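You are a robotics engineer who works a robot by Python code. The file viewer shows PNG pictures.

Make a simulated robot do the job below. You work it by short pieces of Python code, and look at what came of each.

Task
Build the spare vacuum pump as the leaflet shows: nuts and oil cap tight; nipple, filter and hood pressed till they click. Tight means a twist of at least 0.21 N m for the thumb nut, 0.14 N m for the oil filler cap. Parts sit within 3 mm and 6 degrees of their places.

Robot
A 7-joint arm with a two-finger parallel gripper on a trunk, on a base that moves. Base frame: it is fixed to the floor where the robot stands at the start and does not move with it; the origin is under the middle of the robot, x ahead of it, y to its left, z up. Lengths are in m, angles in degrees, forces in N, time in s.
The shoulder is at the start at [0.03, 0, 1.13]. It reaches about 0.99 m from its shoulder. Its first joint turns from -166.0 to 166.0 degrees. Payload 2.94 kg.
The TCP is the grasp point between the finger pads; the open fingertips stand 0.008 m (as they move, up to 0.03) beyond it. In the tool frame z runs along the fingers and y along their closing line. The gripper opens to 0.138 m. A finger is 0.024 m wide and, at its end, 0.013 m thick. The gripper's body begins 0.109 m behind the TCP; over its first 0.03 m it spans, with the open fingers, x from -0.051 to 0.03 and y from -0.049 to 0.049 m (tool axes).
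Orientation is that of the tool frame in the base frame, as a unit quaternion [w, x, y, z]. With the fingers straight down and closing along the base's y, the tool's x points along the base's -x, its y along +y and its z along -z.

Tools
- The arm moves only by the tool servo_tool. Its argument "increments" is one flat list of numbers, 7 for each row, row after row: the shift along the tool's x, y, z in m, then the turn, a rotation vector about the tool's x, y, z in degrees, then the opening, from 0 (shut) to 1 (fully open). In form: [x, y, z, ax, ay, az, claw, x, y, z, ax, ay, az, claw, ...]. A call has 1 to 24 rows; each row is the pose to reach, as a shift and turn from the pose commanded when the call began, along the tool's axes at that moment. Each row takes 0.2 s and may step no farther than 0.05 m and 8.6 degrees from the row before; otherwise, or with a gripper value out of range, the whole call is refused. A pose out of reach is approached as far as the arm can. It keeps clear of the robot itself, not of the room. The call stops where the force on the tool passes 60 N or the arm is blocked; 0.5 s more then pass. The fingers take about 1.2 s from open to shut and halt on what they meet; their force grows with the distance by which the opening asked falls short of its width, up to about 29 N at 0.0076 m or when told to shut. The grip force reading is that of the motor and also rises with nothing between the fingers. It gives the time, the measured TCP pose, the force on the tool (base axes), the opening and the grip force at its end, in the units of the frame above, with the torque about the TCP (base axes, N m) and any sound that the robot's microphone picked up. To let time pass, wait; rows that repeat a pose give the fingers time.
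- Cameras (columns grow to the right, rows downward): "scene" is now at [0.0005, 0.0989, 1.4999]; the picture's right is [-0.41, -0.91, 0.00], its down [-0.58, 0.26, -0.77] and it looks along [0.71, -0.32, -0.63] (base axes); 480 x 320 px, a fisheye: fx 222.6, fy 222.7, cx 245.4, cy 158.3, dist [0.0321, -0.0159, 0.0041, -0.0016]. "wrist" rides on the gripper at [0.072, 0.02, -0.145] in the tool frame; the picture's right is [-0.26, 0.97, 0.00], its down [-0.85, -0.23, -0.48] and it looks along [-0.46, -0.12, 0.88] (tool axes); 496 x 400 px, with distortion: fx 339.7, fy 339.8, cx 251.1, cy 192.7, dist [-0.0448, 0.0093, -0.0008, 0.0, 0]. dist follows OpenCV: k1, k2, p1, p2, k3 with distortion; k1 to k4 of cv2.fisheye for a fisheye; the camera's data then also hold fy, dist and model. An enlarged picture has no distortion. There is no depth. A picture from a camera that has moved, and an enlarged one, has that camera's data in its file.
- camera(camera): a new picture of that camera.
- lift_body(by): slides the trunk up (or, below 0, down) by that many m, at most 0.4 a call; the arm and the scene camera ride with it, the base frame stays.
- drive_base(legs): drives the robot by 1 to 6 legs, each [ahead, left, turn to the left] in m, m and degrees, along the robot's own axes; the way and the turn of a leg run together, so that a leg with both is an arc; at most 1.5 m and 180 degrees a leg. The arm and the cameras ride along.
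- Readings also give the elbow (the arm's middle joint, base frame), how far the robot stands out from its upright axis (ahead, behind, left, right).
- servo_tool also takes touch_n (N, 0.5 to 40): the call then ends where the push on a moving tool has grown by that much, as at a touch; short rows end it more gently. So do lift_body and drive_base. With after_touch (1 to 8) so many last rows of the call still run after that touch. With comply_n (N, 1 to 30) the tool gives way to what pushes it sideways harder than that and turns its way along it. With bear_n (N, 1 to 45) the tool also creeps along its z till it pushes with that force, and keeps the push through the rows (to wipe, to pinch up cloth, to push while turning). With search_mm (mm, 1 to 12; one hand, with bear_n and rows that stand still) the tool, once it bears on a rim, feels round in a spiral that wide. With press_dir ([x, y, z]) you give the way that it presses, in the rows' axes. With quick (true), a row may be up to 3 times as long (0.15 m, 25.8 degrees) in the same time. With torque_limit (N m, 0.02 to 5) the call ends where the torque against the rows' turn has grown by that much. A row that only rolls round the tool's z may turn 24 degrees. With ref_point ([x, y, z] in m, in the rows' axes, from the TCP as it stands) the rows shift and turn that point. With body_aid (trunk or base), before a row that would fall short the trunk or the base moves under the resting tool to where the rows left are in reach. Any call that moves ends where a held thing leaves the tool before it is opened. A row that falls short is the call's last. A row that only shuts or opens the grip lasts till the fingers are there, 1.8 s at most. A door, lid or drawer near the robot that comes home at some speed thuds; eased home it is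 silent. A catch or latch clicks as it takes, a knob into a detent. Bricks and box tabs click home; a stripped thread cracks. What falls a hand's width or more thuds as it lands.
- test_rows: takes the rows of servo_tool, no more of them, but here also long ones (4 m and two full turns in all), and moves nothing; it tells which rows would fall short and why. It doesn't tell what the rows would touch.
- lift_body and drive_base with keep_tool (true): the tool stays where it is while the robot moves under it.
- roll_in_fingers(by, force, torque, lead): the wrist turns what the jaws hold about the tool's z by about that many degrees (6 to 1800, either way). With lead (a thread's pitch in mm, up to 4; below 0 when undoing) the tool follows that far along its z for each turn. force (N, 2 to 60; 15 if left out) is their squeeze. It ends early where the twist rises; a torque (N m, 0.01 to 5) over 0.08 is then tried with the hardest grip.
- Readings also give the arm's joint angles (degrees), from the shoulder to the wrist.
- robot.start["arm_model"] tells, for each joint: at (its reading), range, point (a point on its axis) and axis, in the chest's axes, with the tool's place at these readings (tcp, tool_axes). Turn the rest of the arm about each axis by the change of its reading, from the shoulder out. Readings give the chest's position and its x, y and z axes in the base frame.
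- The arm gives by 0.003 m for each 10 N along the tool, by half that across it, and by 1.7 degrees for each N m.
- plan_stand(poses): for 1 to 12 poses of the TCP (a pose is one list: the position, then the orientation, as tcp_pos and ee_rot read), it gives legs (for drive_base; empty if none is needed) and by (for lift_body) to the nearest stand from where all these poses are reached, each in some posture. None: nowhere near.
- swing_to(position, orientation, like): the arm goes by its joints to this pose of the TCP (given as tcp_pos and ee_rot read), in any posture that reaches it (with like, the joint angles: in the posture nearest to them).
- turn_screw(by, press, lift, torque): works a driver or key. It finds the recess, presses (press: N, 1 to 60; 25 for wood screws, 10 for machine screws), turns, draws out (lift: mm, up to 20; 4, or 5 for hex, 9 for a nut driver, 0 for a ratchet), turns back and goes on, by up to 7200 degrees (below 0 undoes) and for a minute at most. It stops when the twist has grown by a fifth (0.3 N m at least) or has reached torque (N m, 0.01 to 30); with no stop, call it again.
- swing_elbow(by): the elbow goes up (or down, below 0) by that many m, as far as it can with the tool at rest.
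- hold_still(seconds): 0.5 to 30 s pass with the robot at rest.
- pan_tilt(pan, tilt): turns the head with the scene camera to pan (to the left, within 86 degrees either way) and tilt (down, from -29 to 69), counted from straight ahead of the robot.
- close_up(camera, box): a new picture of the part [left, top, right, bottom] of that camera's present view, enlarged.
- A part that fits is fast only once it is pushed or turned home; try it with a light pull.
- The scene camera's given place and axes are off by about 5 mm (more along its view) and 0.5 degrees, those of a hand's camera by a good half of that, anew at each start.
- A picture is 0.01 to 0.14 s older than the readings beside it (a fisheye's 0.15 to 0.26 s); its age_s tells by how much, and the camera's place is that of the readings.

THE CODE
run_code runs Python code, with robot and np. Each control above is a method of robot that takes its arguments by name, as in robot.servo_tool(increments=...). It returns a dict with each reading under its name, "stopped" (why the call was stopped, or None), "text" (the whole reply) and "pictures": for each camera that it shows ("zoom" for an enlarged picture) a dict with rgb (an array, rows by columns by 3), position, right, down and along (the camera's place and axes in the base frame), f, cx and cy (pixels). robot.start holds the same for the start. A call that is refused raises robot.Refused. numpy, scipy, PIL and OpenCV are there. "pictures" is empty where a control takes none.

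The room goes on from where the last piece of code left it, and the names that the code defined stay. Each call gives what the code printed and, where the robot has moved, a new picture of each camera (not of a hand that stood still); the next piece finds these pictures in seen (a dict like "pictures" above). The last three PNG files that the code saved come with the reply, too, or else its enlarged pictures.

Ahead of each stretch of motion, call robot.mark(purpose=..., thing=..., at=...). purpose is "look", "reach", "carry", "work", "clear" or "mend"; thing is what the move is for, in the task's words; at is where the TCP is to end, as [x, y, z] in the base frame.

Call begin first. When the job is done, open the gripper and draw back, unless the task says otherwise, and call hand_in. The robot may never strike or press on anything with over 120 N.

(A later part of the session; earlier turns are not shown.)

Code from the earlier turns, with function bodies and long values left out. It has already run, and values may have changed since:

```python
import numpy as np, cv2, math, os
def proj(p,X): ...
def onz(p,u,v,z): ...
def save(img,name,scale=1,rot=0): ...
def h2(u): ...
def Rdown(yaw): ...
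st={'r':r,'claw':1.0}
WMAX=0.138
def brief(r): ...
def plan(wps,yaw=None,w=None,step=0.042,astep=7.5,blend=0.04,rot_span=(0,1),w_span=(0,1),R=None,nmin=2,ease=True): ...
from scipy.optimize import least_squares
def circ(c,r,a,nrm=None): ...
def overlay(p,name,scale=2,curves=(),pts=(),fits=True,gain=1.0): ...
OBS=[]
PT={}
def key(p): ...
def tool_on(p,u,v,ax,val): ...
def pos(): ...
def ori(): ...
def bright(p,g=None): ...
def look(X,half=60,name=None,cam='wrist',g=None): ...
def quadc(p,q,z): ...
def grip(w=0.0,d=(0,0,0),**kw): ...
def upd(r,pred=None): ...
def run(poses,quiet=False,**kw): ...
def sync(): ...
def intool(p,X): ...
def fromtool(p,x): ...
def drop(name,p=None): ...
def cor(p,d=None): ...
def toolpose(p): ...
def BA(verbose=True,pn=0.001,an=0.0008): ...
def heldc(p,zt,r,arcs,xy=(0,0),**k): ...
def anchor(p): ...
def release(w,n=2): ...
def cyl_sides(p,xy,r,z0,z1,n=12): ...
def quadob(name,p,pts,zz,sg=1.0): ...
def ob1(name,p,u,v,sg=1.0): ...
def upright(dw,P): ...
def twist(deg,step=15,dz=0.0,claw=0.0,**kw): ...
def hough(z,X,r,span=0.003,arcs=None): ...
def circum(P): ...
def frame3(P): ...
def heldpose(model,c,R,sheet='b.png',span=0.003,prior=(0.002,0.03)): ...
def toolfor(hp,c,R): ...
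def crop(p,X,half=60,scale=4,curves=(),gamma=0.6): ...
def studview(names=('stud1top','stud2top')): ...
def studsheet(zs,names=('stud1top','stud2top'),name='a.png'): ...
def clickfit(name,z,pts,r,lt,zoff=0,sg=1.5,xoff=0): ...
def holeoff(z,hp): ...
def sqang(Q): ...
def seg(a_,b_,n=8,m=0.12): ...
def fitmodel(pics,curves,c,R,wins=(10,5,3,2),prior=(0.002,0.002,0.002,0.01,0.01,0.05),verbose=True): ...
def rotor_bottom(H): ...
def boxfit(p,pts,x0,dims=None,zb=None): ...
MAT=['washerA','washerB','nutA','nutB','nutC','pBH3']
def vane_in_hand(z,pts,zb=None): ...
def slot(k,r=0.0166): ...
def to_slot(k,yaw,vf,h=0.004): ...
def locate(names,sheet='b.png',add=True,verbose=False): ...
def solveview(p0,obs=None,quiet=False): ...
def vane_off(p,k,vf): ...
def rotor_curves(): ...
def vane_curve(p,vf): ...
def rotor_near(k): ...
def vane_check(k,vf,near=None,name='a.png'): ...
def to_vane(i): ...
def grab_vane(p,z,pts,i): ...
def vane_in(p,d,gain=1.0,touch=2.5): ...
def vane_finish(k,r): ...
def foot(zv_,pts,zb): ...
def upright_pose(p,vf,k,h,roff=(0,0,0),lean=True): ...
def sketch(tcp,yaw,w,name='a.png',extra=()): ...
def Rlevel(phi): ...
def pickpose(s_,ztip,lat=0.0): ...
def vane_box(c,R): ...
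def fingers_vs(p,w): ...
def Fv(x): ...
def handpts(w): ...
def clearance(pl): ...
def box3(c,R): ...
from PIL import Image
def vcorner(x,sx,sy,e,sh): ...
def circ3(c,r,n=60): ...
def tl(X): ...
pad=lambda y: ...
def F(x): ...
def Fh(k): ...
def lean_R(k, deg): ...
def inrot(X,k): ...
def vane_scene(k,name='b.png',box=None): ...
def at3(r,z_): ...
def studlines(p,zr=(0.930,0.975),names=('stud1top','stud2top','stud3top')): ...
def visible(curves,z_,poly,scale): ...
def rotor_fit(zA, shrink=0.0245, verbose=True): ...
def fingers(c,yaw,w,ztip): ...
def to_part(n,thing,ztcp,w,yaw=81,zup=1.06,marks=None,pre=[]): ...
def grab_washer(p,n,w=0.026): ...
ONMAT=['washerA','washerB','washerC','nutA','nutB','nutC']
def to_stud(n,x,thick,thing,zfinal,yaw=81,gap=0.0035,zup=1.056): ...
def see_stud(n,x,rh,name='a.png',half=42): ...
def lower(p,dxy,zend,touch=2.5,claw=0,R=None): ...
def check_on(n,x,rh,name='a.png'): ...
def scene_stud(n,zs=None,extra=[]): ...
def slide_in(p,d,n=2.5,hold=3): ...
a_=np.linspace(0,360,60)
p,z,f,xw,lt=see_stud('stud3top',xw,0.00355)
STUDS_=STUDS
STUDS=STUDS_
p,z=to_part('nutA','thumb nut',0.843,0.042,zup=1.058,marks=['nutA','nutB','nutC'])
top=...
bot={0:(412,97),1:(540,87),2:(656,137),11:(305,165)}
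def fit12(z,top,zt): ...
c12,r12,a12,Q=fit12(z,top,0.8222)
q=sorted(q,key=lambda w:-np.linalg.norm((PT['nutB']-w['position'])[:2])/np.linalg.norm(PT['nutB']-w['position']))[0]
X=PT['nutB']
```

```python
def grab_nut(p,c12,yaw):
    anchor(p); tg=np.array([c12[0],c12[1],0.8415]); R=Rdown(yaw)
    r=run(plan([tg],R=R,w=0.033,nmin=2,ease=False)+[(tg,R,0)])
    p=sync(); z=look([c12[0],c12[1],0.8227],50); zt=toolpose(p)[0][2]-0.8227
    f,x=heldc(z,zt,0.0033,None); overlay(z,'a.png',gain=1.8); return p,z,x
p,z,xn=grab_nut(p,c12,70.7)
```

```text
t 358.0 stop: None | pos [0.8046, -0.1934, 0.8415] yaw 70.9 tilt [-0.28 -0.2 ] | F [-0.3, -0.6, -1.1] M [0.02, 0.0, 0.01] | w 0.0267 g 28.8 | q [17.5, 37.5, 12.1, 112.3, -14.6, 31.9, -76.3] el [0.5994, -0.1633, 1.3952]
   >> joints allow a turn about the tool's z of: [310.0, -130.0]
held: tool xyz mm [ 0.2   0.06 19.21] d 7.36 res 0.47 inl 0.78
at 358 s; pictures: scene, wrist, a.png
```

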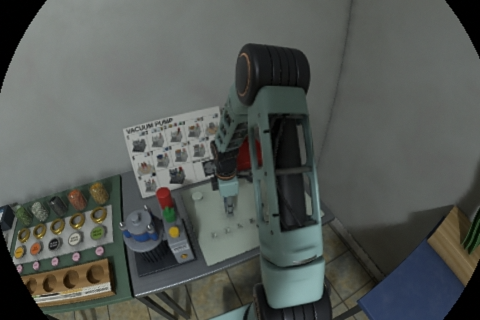

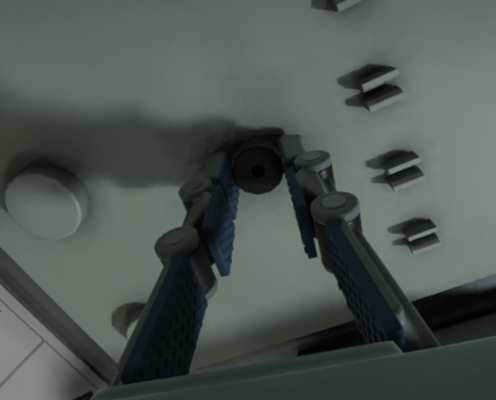

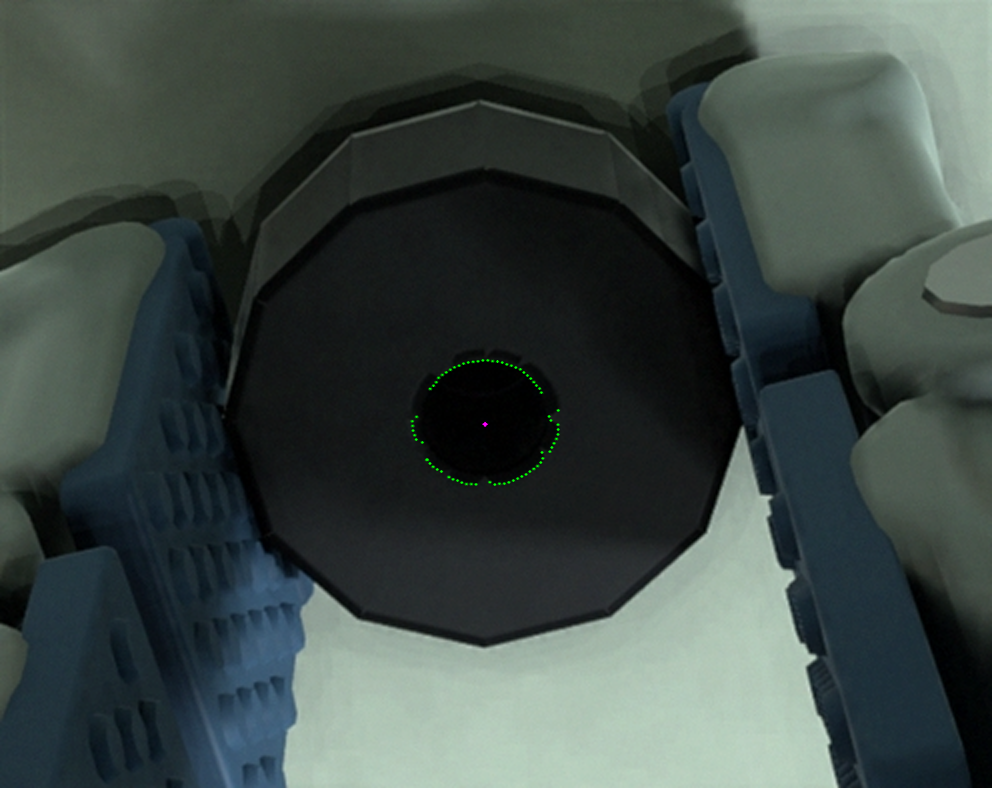

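```python
def nut_in_hand(z,pts,z0=0.019):
    t,R=toolpose(z)
    def F(x):
        res=[]
        for k,u,v in pts:
            a=x[3]+np.radians(30*k); res.append(proj(cor(z),t+R@[x[0]+0.01394*np.cos(a),x[1]+0.01394*np.sin(a),x[2]+0.0005])[0]-[h2(u),h2(v)])
        return np.concatenate(res+[[(x[2]-z0)/0.001]])
    s=least_squares(F,[0,0,z0,np.radians(15)],x_scale=[1e-3]*3+[0.02]); print(np.round(s.x[:3]*1e3,2),np.degrees(s.x[3]),np.round(s.fun,1)); return s.x[:3]
xn=nut_in_hand(z,[(0,485,167),(1,620,199),(3,743,425),(4,707,532),(5,611,614),(6,485,647),(7,357,617),(8,261,538),(10,257,297),(11,348,203)])
t_,R_=toolpose(p)
for n in STUDS:
    for yaw in (81,110,140,170,200):
        Rt=Rdown(yaw); T=PT[n]+[0,0,0.003+0.016+xn[2]]
        print(n,yaw,[(m[4],np.round(proj(cor(p),t_+R_@(Rt.T@(PT[m]-T)))[0]).tolist()) for m in STUDS if m!=n])
```

```text
[ 0.76  0.18 18.3 ] 14.63651110008123 [ 0.1  1.2  0.1  1.9  1.4 -4.6 -0.4  0.5 -0.4  1.3 -0.8  0.1 -0.1  0.4  0.3 -1.4 -1.4 -0.2  1.1  0.6 -0.7]
stud1top 81 [('2', [135.0, 189.0]), ('3', [234.0, 280.0])]
stud1top 110 [('2', [124.0, 127.0]), ('3', [171.0, 258.0])]
stud1top 140 [('2', [151.0, 61.0]), ('3', [119.0, 209.0])]
stud1top 170 [('2', [216.0, 17.0]), ('3', [95.0, 136.0])]
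stud1top 200 [('2', [299.0, 16.0]), ('3', [115.0, 52.0])]
stud2top 81 [('1', [391.0, 127.0]), ('3', [342.0, 258.0])]
stud2top 110 [('1', [379.0, 189.0]), ('3', [279.0, 280.0])]
stud2top 140 [('1', [340.0, 236.0]), ('3', [211.0, 275.0])]
stud2top 170 [('1', [286.0, 260.0]), ('3', [149.0, 243.0])]
stud2top 200 [('1', [228.0, 260.0]), ('3', [106.0, 184.0])]
stud3top 81 [('1', [294.0, -26.0]), ('2', [138.0, 21.0])]
stud3top 110 [('1', [378.0, 21.0]), ('2', [224.0, -26.0])]
stud3top 140 [('1', [419.0, 102.0]), ('2', [328.0, -15.0])]
stud3top 170 [('1', [409.0, 182.0]), ('2', [400.0, 49.0])]
stud3top 200 [('1', [366.0, 241.0]), ('2', [420.0, 133.0])]
at 358 s; pictures: none, as the robot has not moved
```

```python
xn[2]=0.0186; xn[0]-=0.0001
ONMAT.remove('nutA'); MAT.remove('nutA')
r=to_stud('stud3top',xn,0.016,'thumb nut',1.016,yaw=170,gap=0.0035,zup=1.062)
p=locate(STUDS[:2],sheet='b.png'); c=fromtool(p,xn); print('nut - stud',np.round((c-PT['stud3top'])*1e3,2))
z=look(c-[0,0,0.012],50); X=PT['stud3top']
overlay(z,'a.png',gain=1.5,curves=[circ(c,0.0033,a_),circ([X[0],X[1],0.9815],0.010,a_),circ(X,0.002,a_)])
zs3=look(X+[0,0,0.0],18,'c.png',cam='scene')
```

```text
t 362.6 stop: None | pos [0.8139, 0.1662, 1.0299] yaw 170.0 tilt [ 0.1  -0.12] | F [0.1, 0.7, 0.5] M [-0.02, -0.05, 0.02] | w 0.0267 g 29.0 | q [-4.2, 28.9, 43.6, 96.8, -22.0, 63.2, -125.6] el [0.574, -0.0546, 1.4316]
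   >> joints allow a turn about the tool's z of: [360.0, -70.0]
  marks ['stud1top', 'stud2top']
view: tool [0.8156 0.1666 1.0312] yaw 170.03 tilt [-0.  0.] corr mm [ 0.1  -0.51 -0.  ] sd [0.19 0.2  0.23] res [1.5 1.2]
nut - stud [ 0.36  2.23 18.72]
at 363 s; pictures: scene, wrist, b.png, a.png, c.png
```

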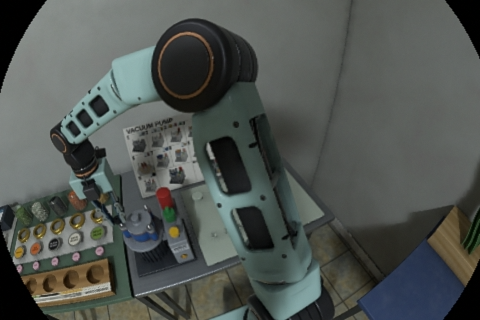

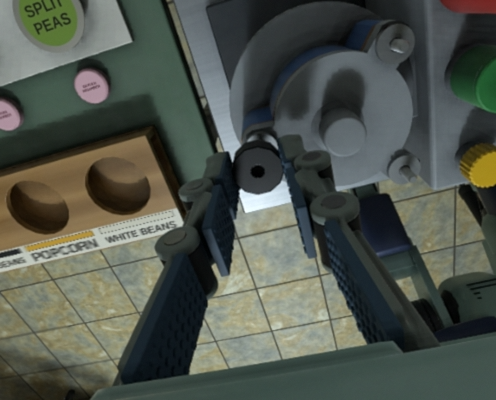

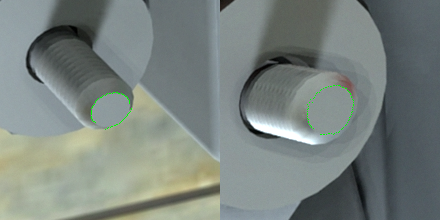

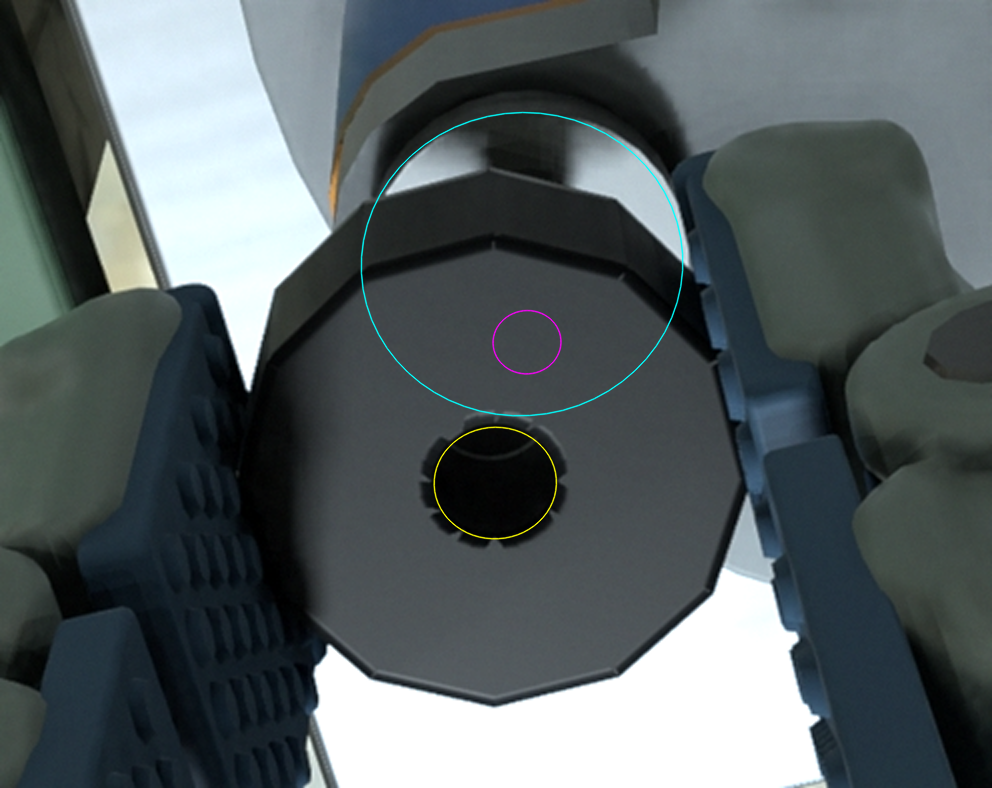

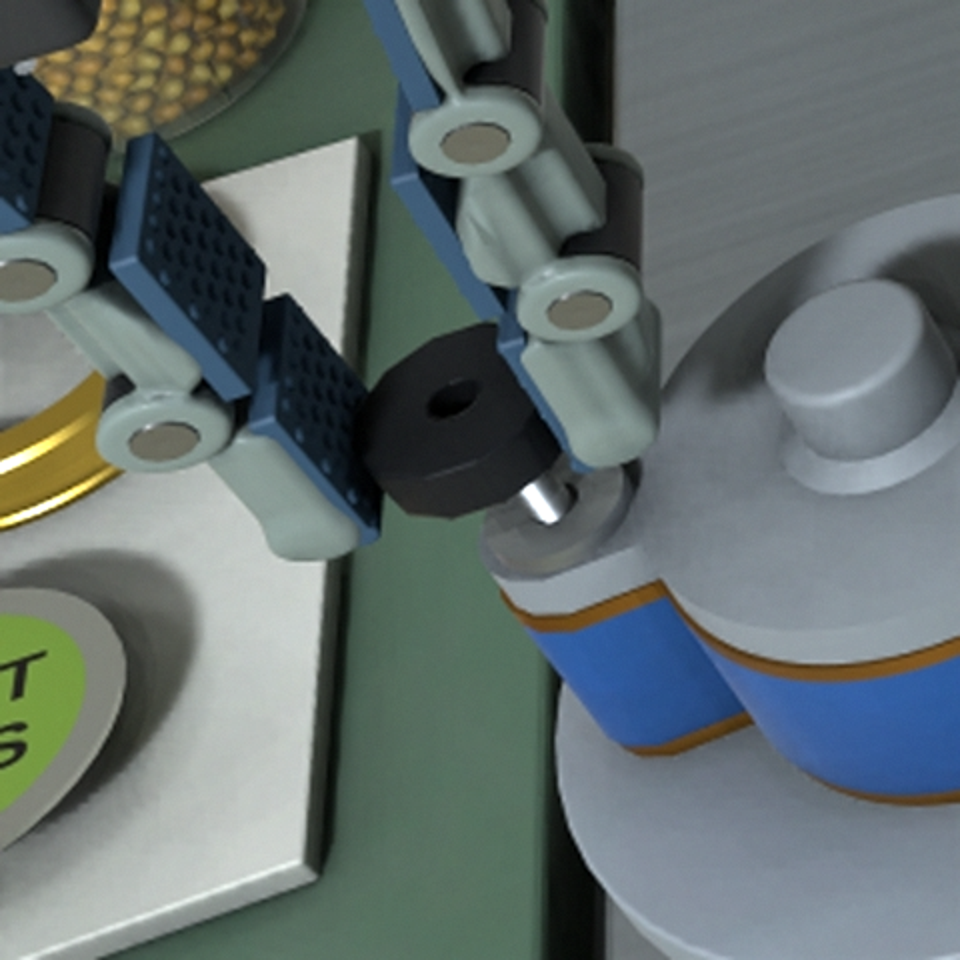

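```python
print('scene',np.round((onz(cor(zs3),h2(454),h2(398),c[2])-PT['stud3top'])*1e3,2))
anchor(p); p0=pos(); b=p0+[-0.0006,-0.0021,0]
zz=[b[2]-q for q in (0.0004,0.0014,0.003,0.005,0.008,0.011,0.0135,0.0155)]
r=run([((p0+b)/2,ori(),0)]+[([b[0],b[1],q],ori(),0) for q in zz],touch_n=3)
p=locate(STUDS[:2],sheet=None); c=fromtool(p,xn); print('nut - stud',np.round((c-PT['stud3top'])*1e3,2))
z=look(c-[0,0,0.012],50)
overlay(z,'a.png',gain=1.5,curves=[circ(c,0.0033,a_),circ([X[0],X[1],0.9815],0.010,a_),circ(X,0.002,a_)])
zs3=look(X+[0,0,0.0],18,'c.png',cam='scene')
```

```text
scene [ 0.34  2.44 18.72]
t 364.9 stop: stopped in row 9: the force on the tool changed by as much as was asked; the commanded pose now lies on the row's line, as far along as the tool got | pos [0.8148, 0.1642, 1.0207] yaw 169.7 tilt [ 0.11 -0.01] | F [-1.1, 0.5, 0.4] M [-0.06, -0.04, -0.07] | w 0.0266 g 28.7 | q [-4.2, 29.4, 43.2, 97.8, -22.6, 61.8, -125.1] el [0.5745, -0.052, 1.4285]
   >> joints allow a turn about the tool's z of: [360.0, -70.0]
   >> stopped in row 9: the force on the tool changed by as much as was asked; the commanded pose now lies on the row's line, as far along as the tool got
  marks ['stud1top', 'stud2top']
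view: tool [0.8157 0.1643 1.0211] yaw 169.66 tilt [0.13 0.07] corr mm [ 0.5  -1.81  0.71] sd [0.18 0.19 0.21] res [0.9 0.7]
nut - stud [ 0.52 -0.06  8.65]
at 365 s; pictures: scene, wrist, s.png, a.png, c.png
```

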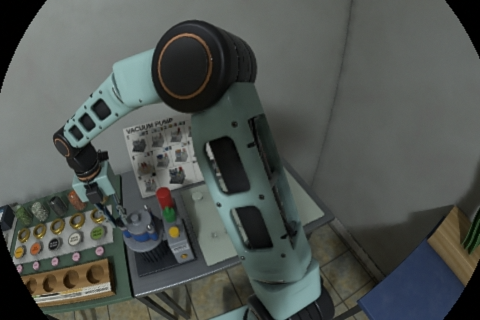

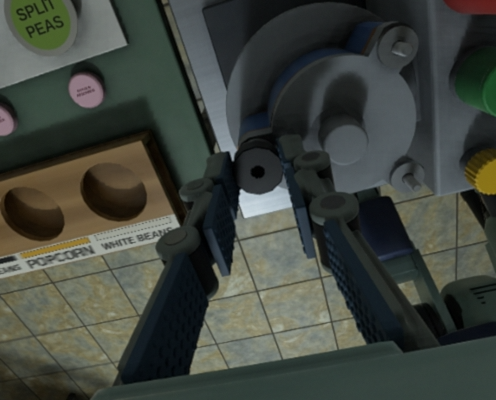

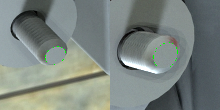

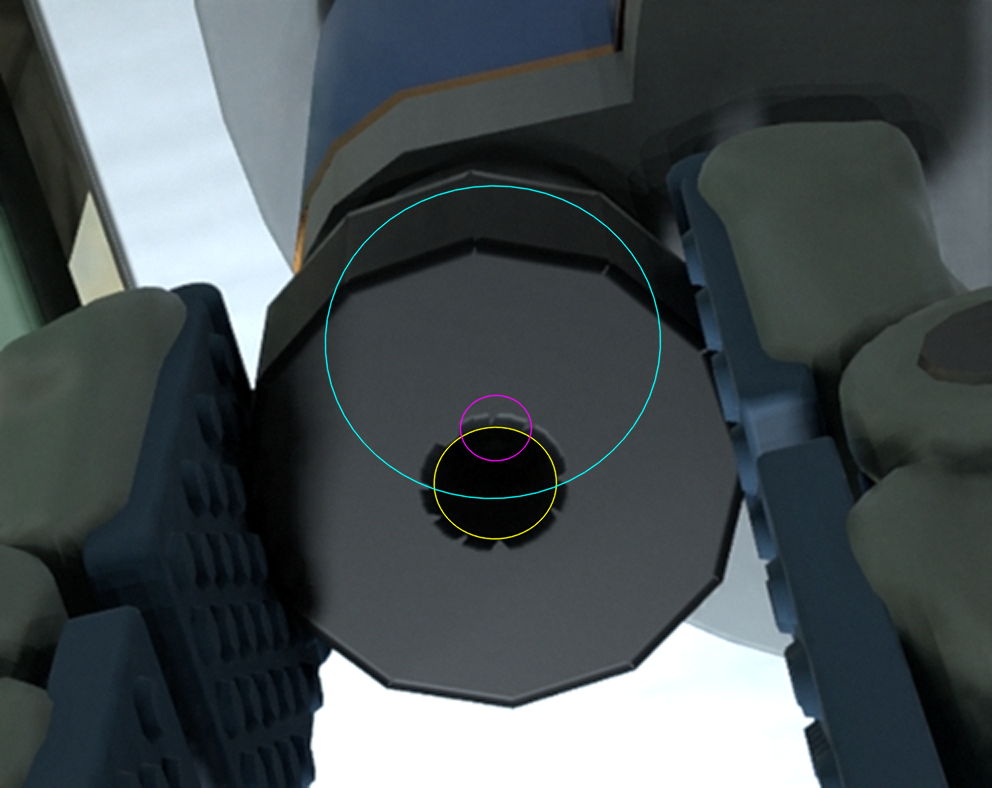

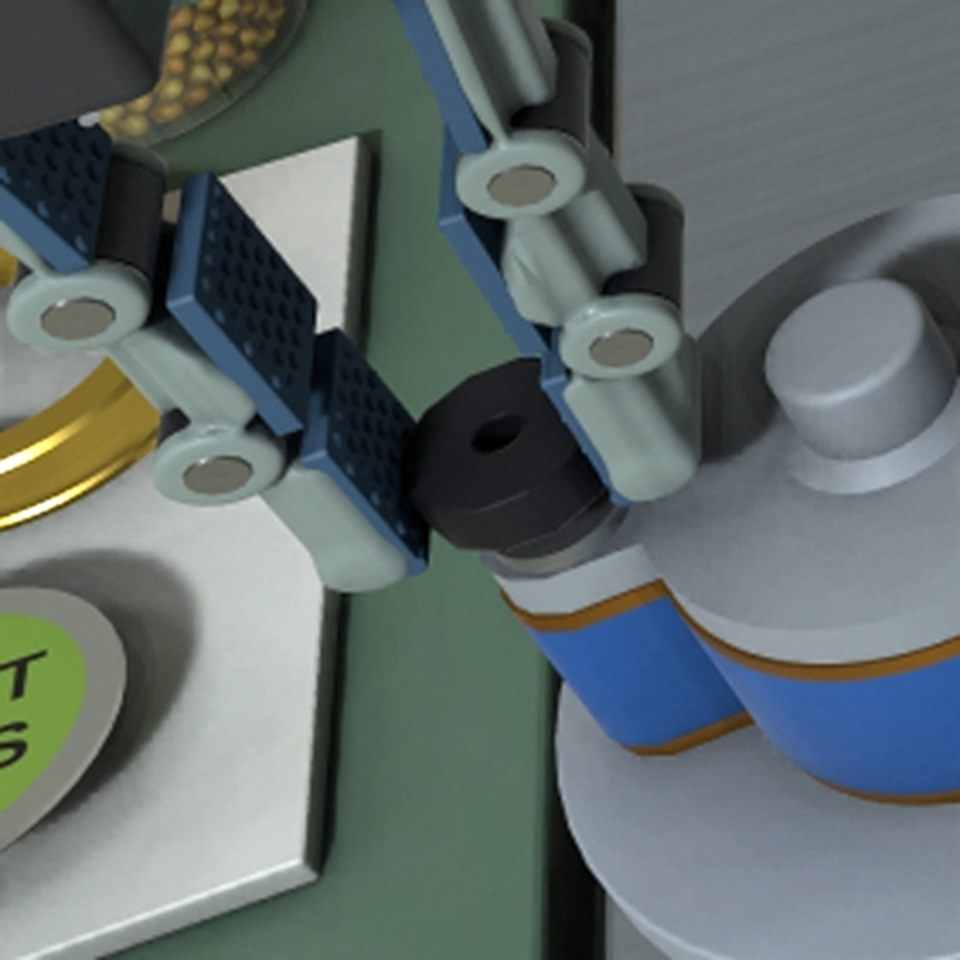

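```python
robot.mark(purpose='work',thing='thumb nut',at=[X[0],X[1],1.016])
r=twist(340,step=20,bear_n=3,torque_limit=0.15,ref_point=[0.0006,0.0001,0])
p=locate(STUDS[:2],sheet=None); c=fromtool(p,xn); print('nut - stud',np.round((c-PT['stud3top'])*1e3,2))
z=look(c-[0,0,0.012],50)
overlay(z,'a.png',gain=1.5,curves=[circ(c,0.0033,a_),circ(X,0.002,a_)])
zs3=look(X+[0,0,0.0],18,'c.png',cam='scene')
```

```text
t 368.8 stop: None | pos [0.8128, 0.1641, 1.0159] yaw -170.0 tilt [-0.7   0.05] | F [-0.2, -2.3, -8.3] M [0.09, 0.11, 0.01] | w 0.0261 g 28.6 | q [-74.6, 33.2, -52.2, 97.9, 29.0, 64.3, 173.5] el [0.4894, 0.1281, 1.4175]
   >> joints allow a turn about the tool's z of: [20.0, -360.0]
  marks ['stud1top', 'stud2top']
view: tool [0.8145 0.1638 1.0165] yaw -169.89 tilt [-0.97  0.04] corr mm [ 0.31 -1.21 -0.81] sd [0.25 0.25 0.27] res [9.6 2.7]
nut - stud [-1.01 -0.3   4.04]
at 369 s; pictures: scene, wrist, s.png, a.png, c.png
```

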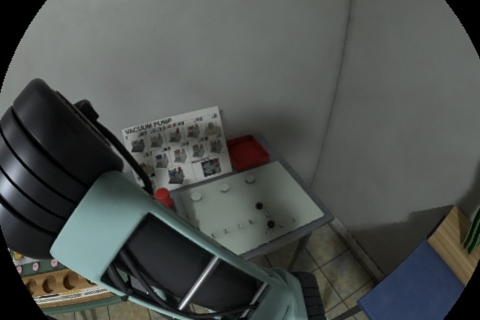

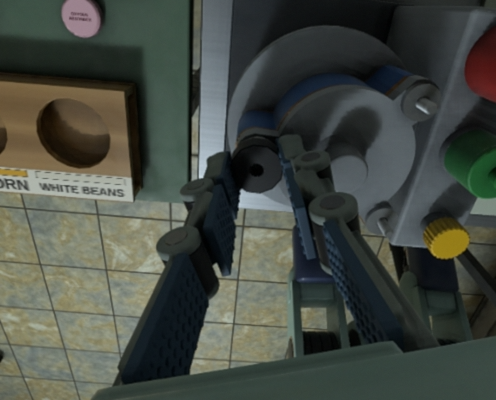

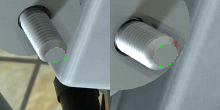

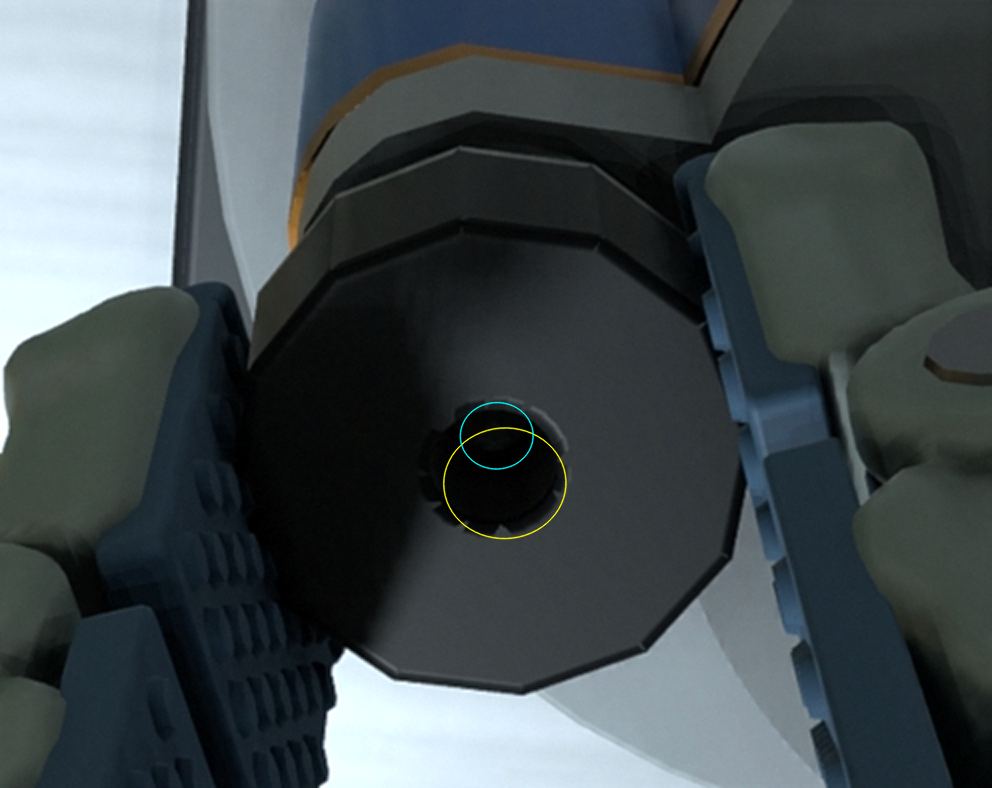

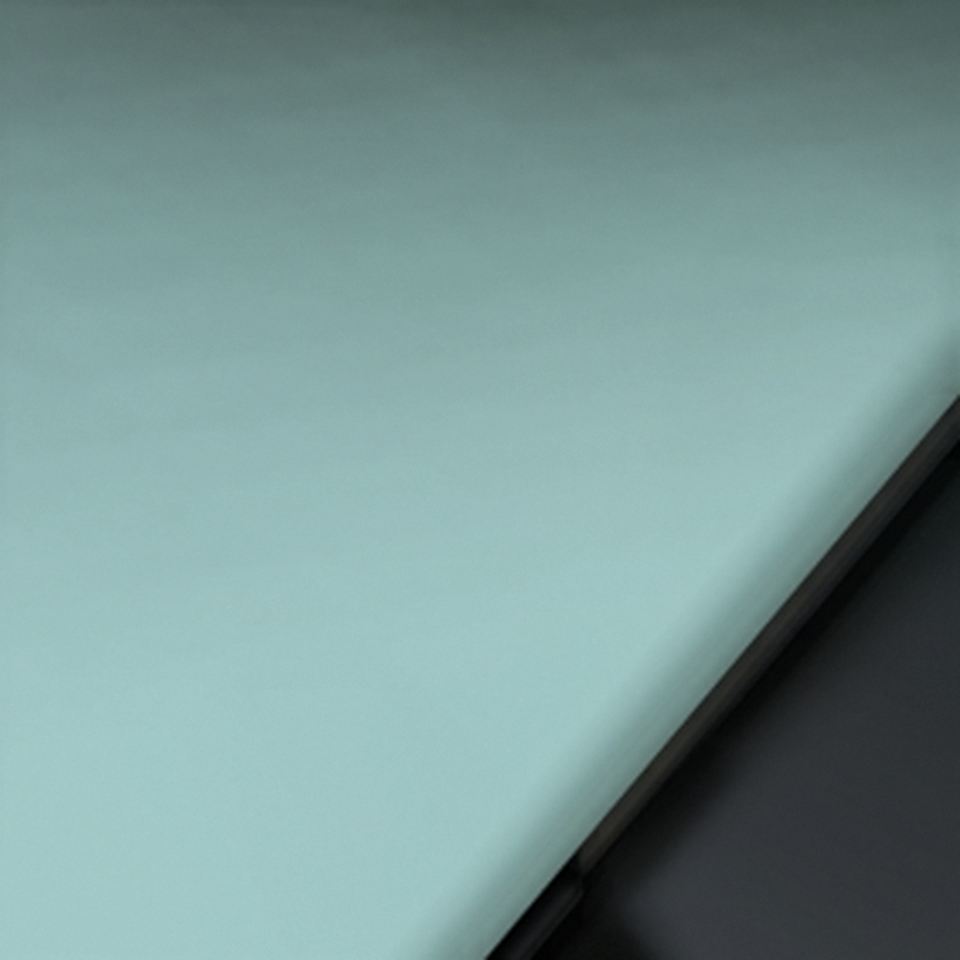

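```python
OBS[:]=[o for o in OBS if key(o['p'])!=key(p)]
def raw(rows,**kw):
    r=robot.servo_tool(increments=[float(v) for row in rows for v in row],**kw); st['claw']=rows[-1][6]; upd(r); brief(r); return r
def turn_back(deg,shift=(0,0,0),w=0.035,step=23):
    c_=w/WMAX; n=int(math.ceil(deg/step))
    return raw([[0,0,0,0,0,0,c_],[*shift,0,0,0,c_]]+[[*shift,0,0,-deg*k/n,c_] for k in range(1,n+1)])
r=turn_back(157,shift=(0.0012,0,0.0015))
p=sync(); z=look(fromtool(p,[0,0,0.02]),50,'a.png',g=2.0)
zs3=look(X+[0,0,0.0],18,'c.png',cam='scene')
```

```text
t 372.2 stop: None | pos [0.8156, 0.1634, 1.0183] yaw -12.6 tilt [ 0.43 -0.28] | F [0.1, 0.4, -0.3] M [-0.03, -0.01, -0.01] | w 0.0347 g 0.0 | q [-52.8, 24.9, -20.8, 97.9, 9.7, 58.8, 31.3] el [0.5186, 0.0605, 1.4436]
   >> joints allow a turn about the tool's z of: [180.0, -220.0]
at 372 s; pictures: scene, wrist, a.png, c.png
```

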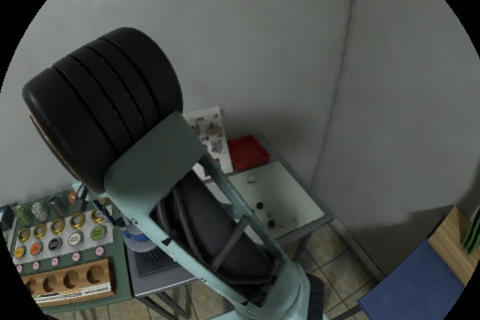

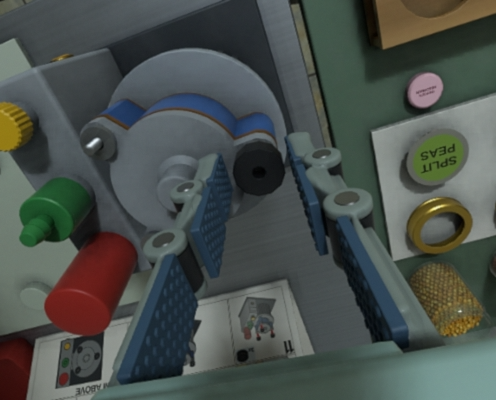

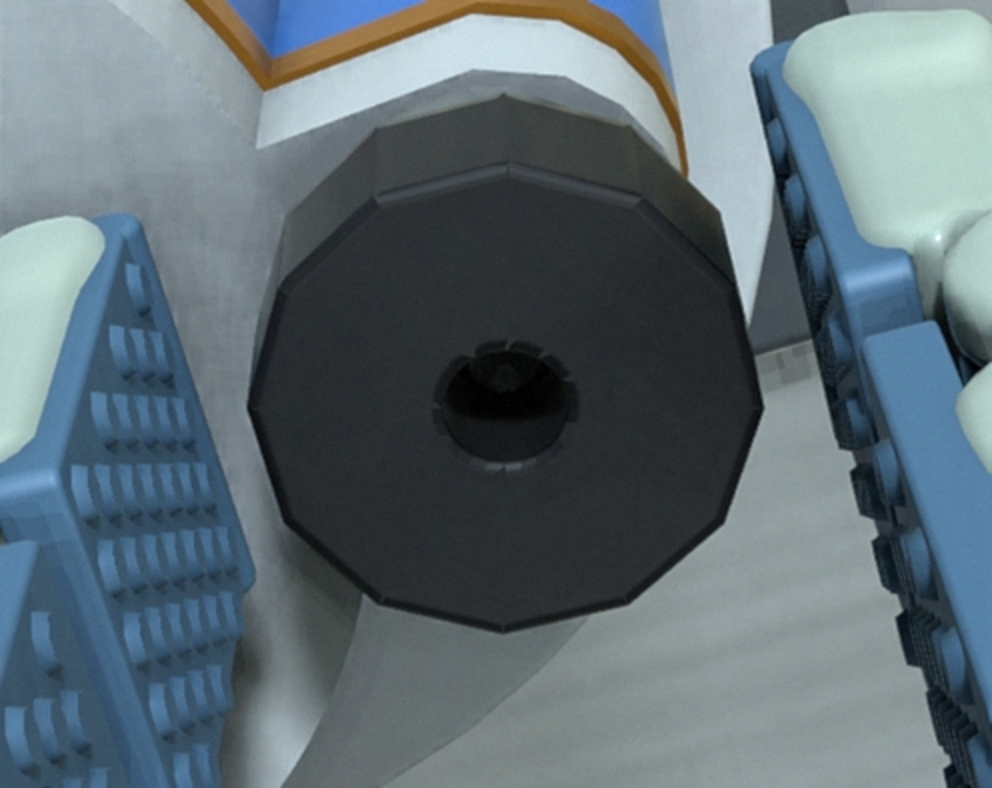

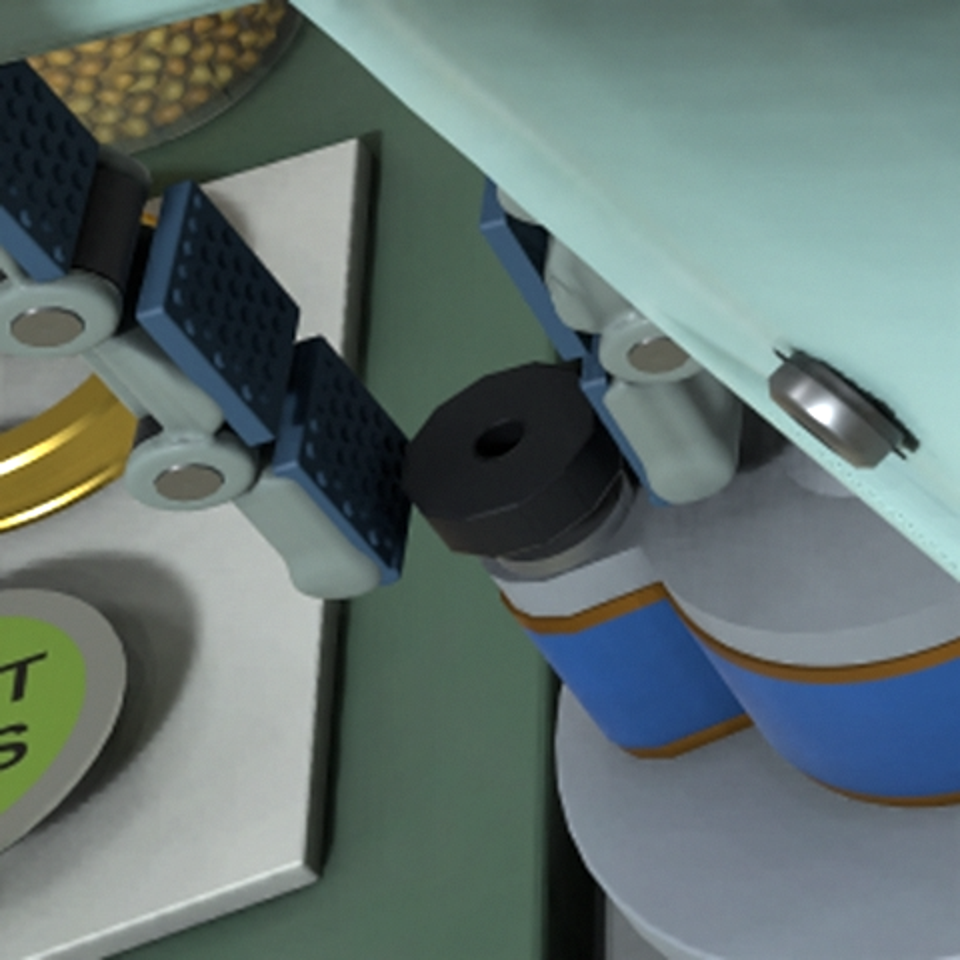

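```python
p=locate(STUDS[:1],sheet='b.png'); z=look(fromtool(p,[0,0,0.02]),50)
def nut_height(zs,u,v,n):
    X=PT[n]; s_=least_squares(lambda h:proj(cor(zs),np.r_[X[:2]+[-0.0003,0.0002],h[0]])[0]-[h2(u),h2(v)],[1.0],x_scale=1e-3); return s_.x[0],np.round(s_.fun,2)
print(nut_height(zs3,498,438,'stud3top'))
def nut_fit(z,c0,verbose=True):
    """12-gon of the nut's head, top rim"""
    best=None
    im=cv2.GaussianBlur(np.sqrt(z['rgb'].astype(np.float32)+4),(0,0),1.0)
    return None
xq=nut_in_hand(z,[(0,507,164),(1,641,194),(2,738,288),(3,763,408),(4,724,523),(5,630,603),(6,503,633),(7,380,603),(8,284,523),(9,248,406),(10,280,287),(11,372,195)],z0=0.018)
print(fromtool(p,xq)-PT['stud3top'])
```

```text
marks ['stud1top']
view: tool [0.815  0.1637 1.0179] yaw -12.44 tilt [ 0.16 -0.24] corr mm [ 0.33 -0.28  0.13] sd [0.46 0.2  0.9 ] res [0.]
(np.float64(1.0012902297608326), array([ 1.87, -1.35]))
[-0.01  0.61 17.9 ] 14.890937853339251 [ 0.7 -0.9  0.2  1.  -1.5 -0.7  0.6 -0.8  0.2 -0.5 -0.5  0.5  0.2  0.3 -0.8  0.6  0.4 -0.3 -0.3  0.4 -0.5 -0.   1.3  0.6 -0.1]
[-0.0007  0.0002  0.0061]
at 372 s; pictures: b.png
```

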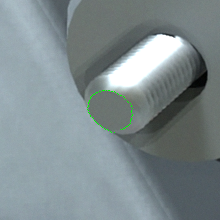

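```python
X=PT['stud3top']
def scene_nut(n,ztop,zs=None):
    zs=zs or look(PT[n]-[0,0,0.004],18,None,cam='scene'); pc=cor(zs); X=PT[n]; u,v=proj(pc,X-[0,0,0.004])[0]; hw=65; s_=7
    im=np.array(Image.fromarray(bright(zs,2.2)).crop((int(u)-hw,int(v)-hw,int(u)+hw,int(v)+hw)).resize((2*hw*s_,2*hw*s_),Image.BICUBIC))
    a_=np.linspace(0,360,90); so=np.array([-0.0003,0.0002,0])
    for zz,rr,col in [(ztop,0.0037,(255,255,0)),(ztop-0.0004,0.0137,(255,255,0)),(ztop-0.0113,0.0137,(0,255,255)),(0.9815,0.010,(255,0,255)),(0.9775,0.010,(255,0,255))]:
        uv=(proj(pc,circ(np.array([X[0],X[1],zz])+so,rr,a_))-[int(u)-hw,int(v)-hw]+0.5)*s_
        for q in uv[::2]: cv2.circle(im,(int(q[0]),int(q[1])),1,col,-1)
    return im
save(scene_nut('stud3top',1.000),'c.png')
z=look(PT['stud1top']-[0,0,0.008],42); X1=PT['stud1top']
overlay(z,'a.png',gain=1.3,curves=[circ([X1[0]+0.0007,X1[1],0.9815],0.010,a_),circ(X1,0.002,a_)])
```

```text
at 372 s; pictures: c.png, a.png
```

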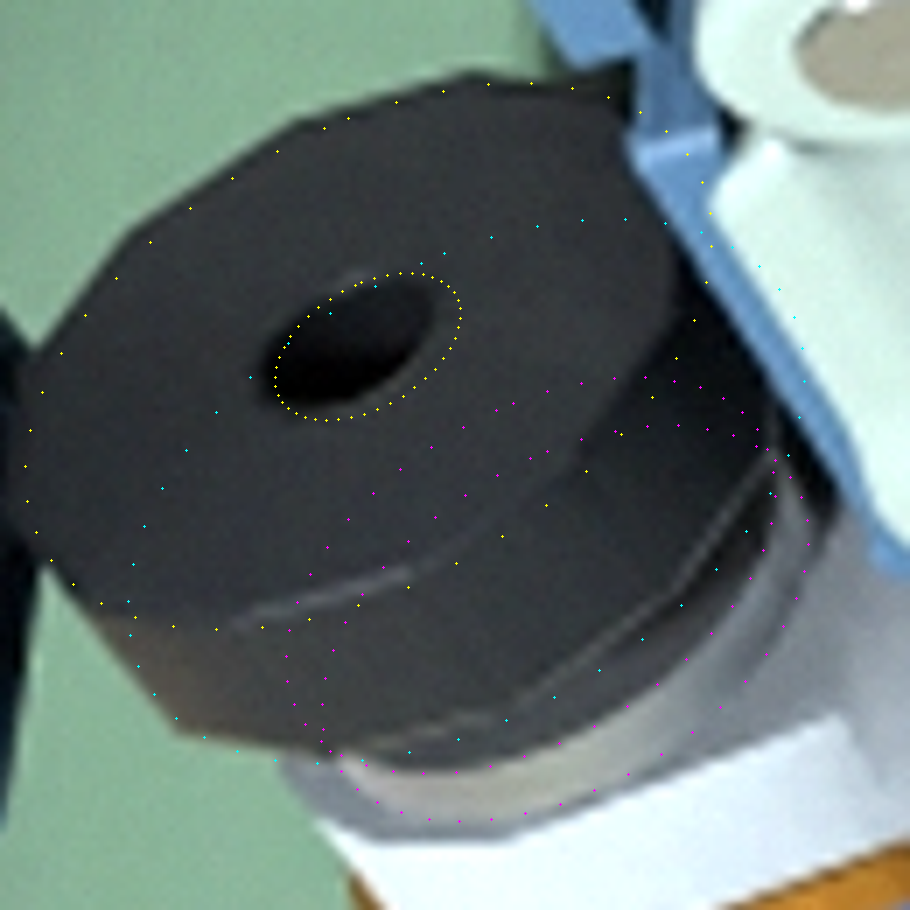

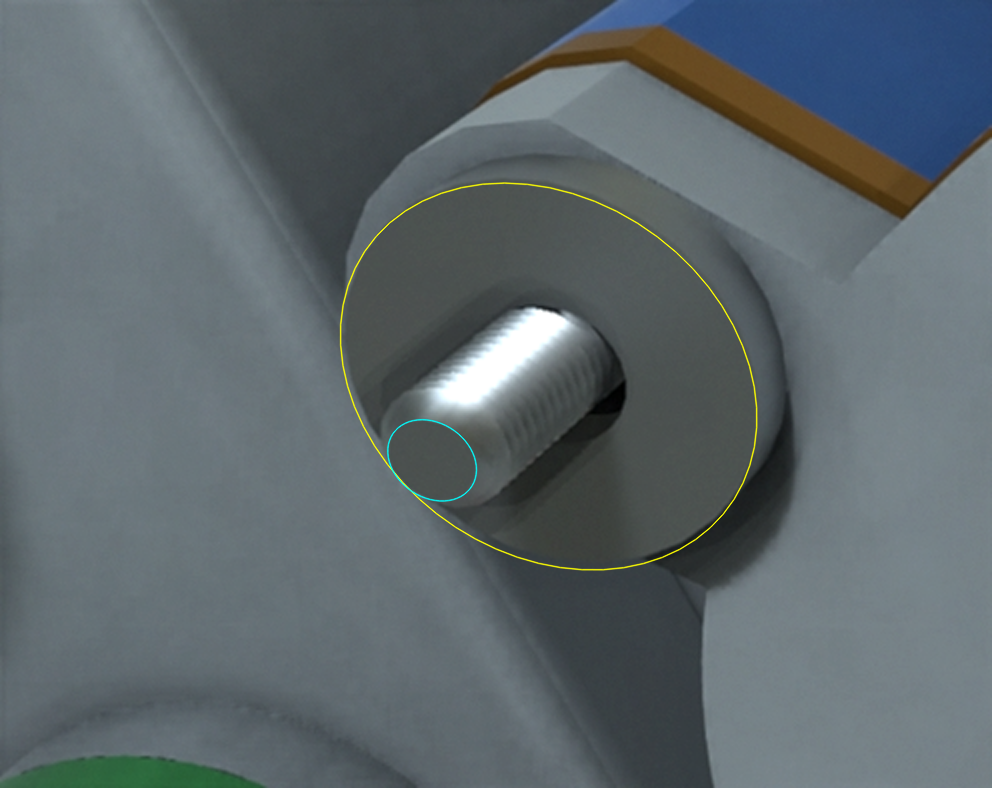

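```python
WG=0.0230/WMAX
def back_only(deg,shift=(0,0,0),w=0.035,step=23):
    c_=w/WMAX; n=int(math.ceil(deg/step))
    return raw([[*shift,0,0,0,c_]]*(1 if any(shift) else 0)+[[*shift,0,0,-deg*k/n,c_] for k in range(1,n+1)])
def stroke(deg,step=20,tl=0.12,claw=None):
    claw=WG if claw is None else claw
    r=raw([[0,0,0,0,0,0,claw]])
    n=int(math.ceil(deg/step))
    return raw([[0,0,0,0,0,deg*k/n,claw] for k in range(1,n+1)],torque_limit=tl)
r=back_only(120,shift=(0,0.0005,-0.0003))
r=stroke(240)
```

```text
t 374.0 stop: None | pos [0.8153, 0.1642, 1.0193] yaw 107.2 tilt [ 0.09 -0.07] | F [-0.5, 0.0, 0.8] M [-0.01, 0.01, 0.0] | w 0.0347 g 0.0 | q [-34.4, 23.8, 2.9, 97.6, -1.5, 58.7, -79.7] el [0.5354, 0.0177, 1.4441]
   >> joints allow a turn about the tool's z of: [300.0, -100.0]
t 374.9 stop: None | pos [0.8149, 0.1641, 1.0193] yaw 106.9 tilt [ 0. -0.] | F [-0.5, 0.8, -0.5] M [-0.02, 0.0, -0.03] | w 0.0273 g 11.2 | q [-34.4, 23.8, 2.8, 97.6, -1.4, 58.7, -79.3] el [0.5354, 0.0177, 1.4441]
   >> mean force: [-0.66, -0.37, -0.02]
   >> joints allow a turn about the tool's z of: [300.0, -100.0]
t 377.8 stop: None | pos [0.8152, 0.1641, 1.019] yaw -133.3 tilt [-0.32 -0.14] | F [-2.5, 1.4, -0.5] M [0.02, 0.1, 0.03] | w 0.026 g 9.1 | q [-71.3, 31.2, -47.1, 97.5, 25.4, 62.8, 139.7] el [0.4977, 0.1129, 1.4249]
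   >> joints allow a turn about the tool's z of: [60.0, -340.0]
at 378 s; pictures: scene, wrist
```

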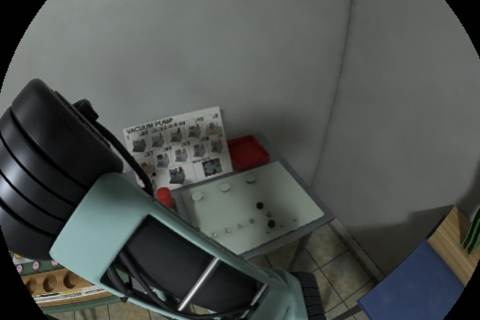

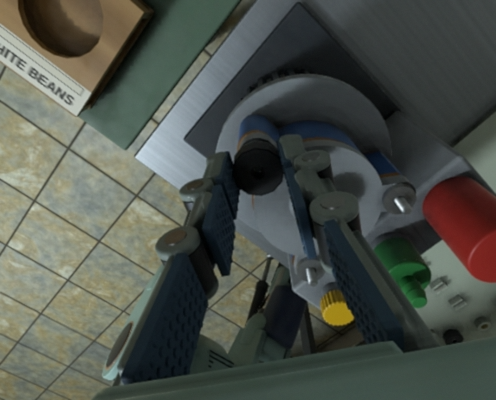

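```python
p=sync(); z=look(fromtool(p,[0,0,0.02]),50,'a.png',g=2.5)
r=turn_back(240,shift=(0,0,0.0007))
save(scene_nut('stud3top',1.000),'c.png')
p=locate(STUDS[:2],sheet=None); z=look(fromtool(p,[0,0,0.02]),50,'b.png',g=2.0)
```

```text
t 381.1 stop: None | pos [0.8158, 0.1641, 1.0198] yaw 107.6 tilt [ 0.14 -0.39] | F [0.1, 0.5, 0.2] M [-0.03, 0.01, 0.01] | w 0.0348 g 0.0 | q [-34.6, 23.9, 2.8, 97.4, -1.8, 58.9, -79.5] el [0.5343, 0.0168, 1.4432]
   >> joints allow a turn about the tool's z of: [300.0, -100.0]
  marks ['stud1top']
view: tool [0.8169 0.1641 1.021 ] yaw 107.50 tilt [ 0.03 -0.34] corr mm [-0.35  1.09  0.69] sd [0.39 0.51 0.92] res [0.1]
at 381 s; pictures: scene, wrist, c.png, s.png, b.png
```

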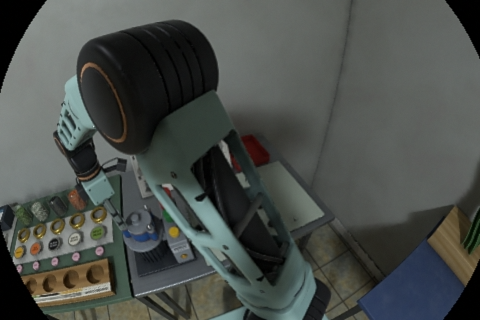

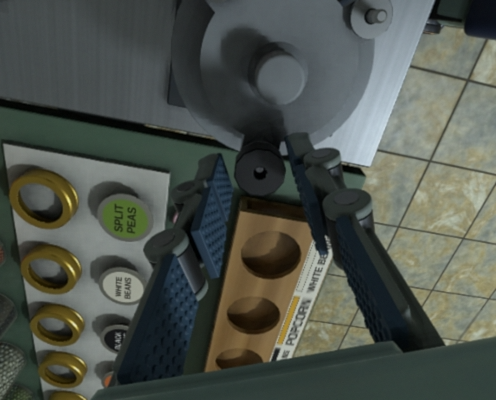

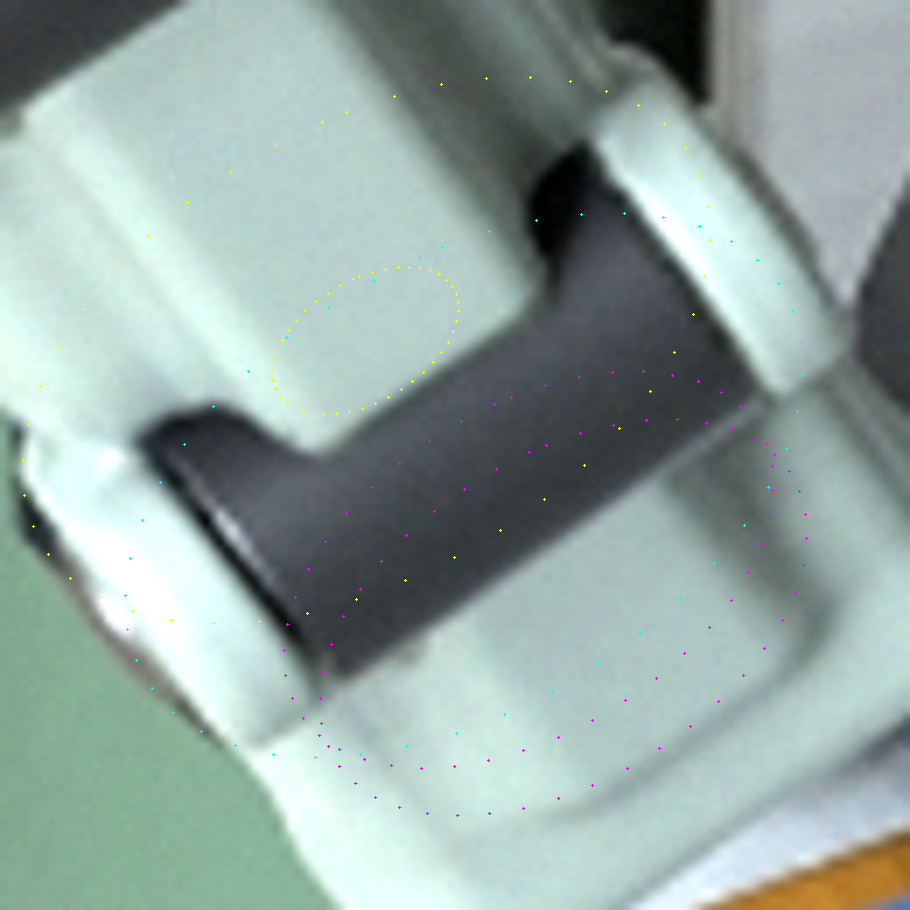

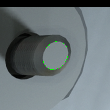

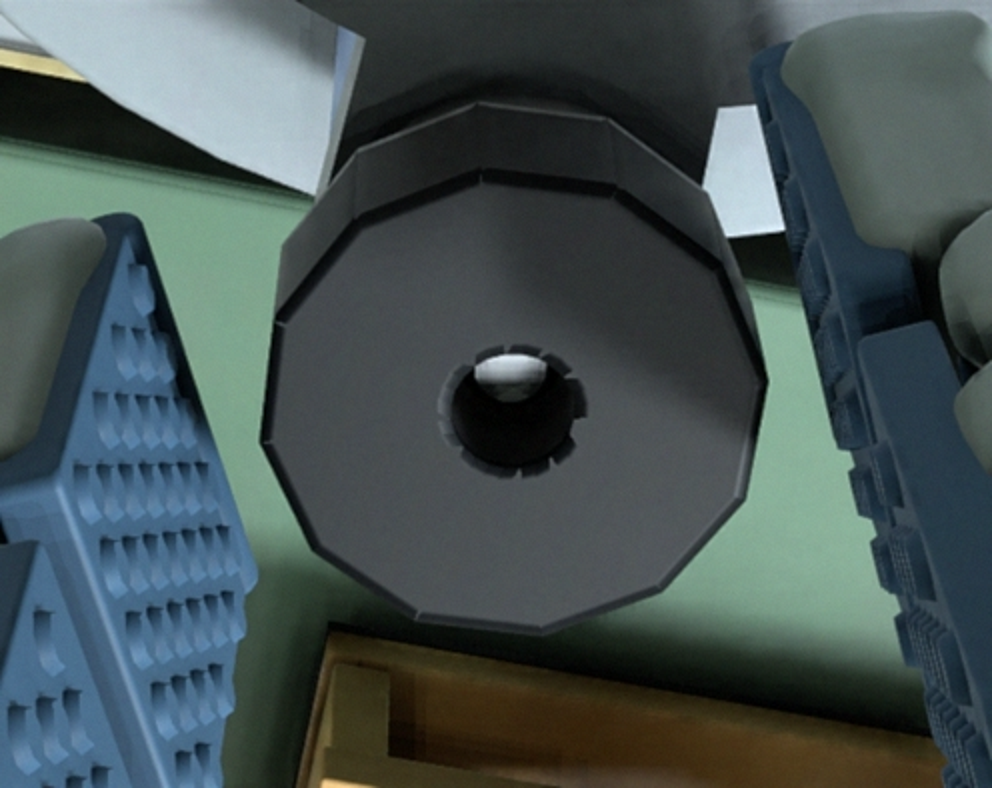

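```python
def nut_depth(z,pts,studpts,z0=0.020):
    x=nut_in_hand(z,pts,z0); t,R=toolpose(z)
    def F(h):
        Q=np.array([tool_on(z,h2(u),h2(v),2,x[2]+h[0])[:2] for u,v in studpts]); return (np.linalg.norm(Q-x[:2],axis=1)-0.00198)*1e3
    s=least_squares(F,[0.005],x_scale=1e-3); print('stud tip under nut top, mm %.2f'%(s.x[0]*1e3),np.round(s.fun,2)); return x,s.x[0]
xq,dep=nut_depth(z,[(0,482,170),(1,616,183),(2,722,261),(3,768,381),(4,746,501),(5,660,593),(6,543,636),(7,414,619),(8,311,551),(9,260,444),(10,276,322),(11,353,217)],[(476,378),(487,395),(510,402),(533,394),(544,378)])
```

```text
[-0.68  0.84 18.63] 7.390870360915332 [-0.7  0.   0.5  2.   0.4  1.9  0.5 -0.6 -0.1 -1.1  1.3 -1.  -0.3 -0.7  0.5  0.5  0.2 -0.4 -0.7 -1.3 -1.6 -0.9  0.3  1.4 -1.4]
stud tip under nut top, mm 5.97 [-0.    0.04 -0.   -0.02 -0.03]
at 381 s; pictures: none, as the robot has not moved
```

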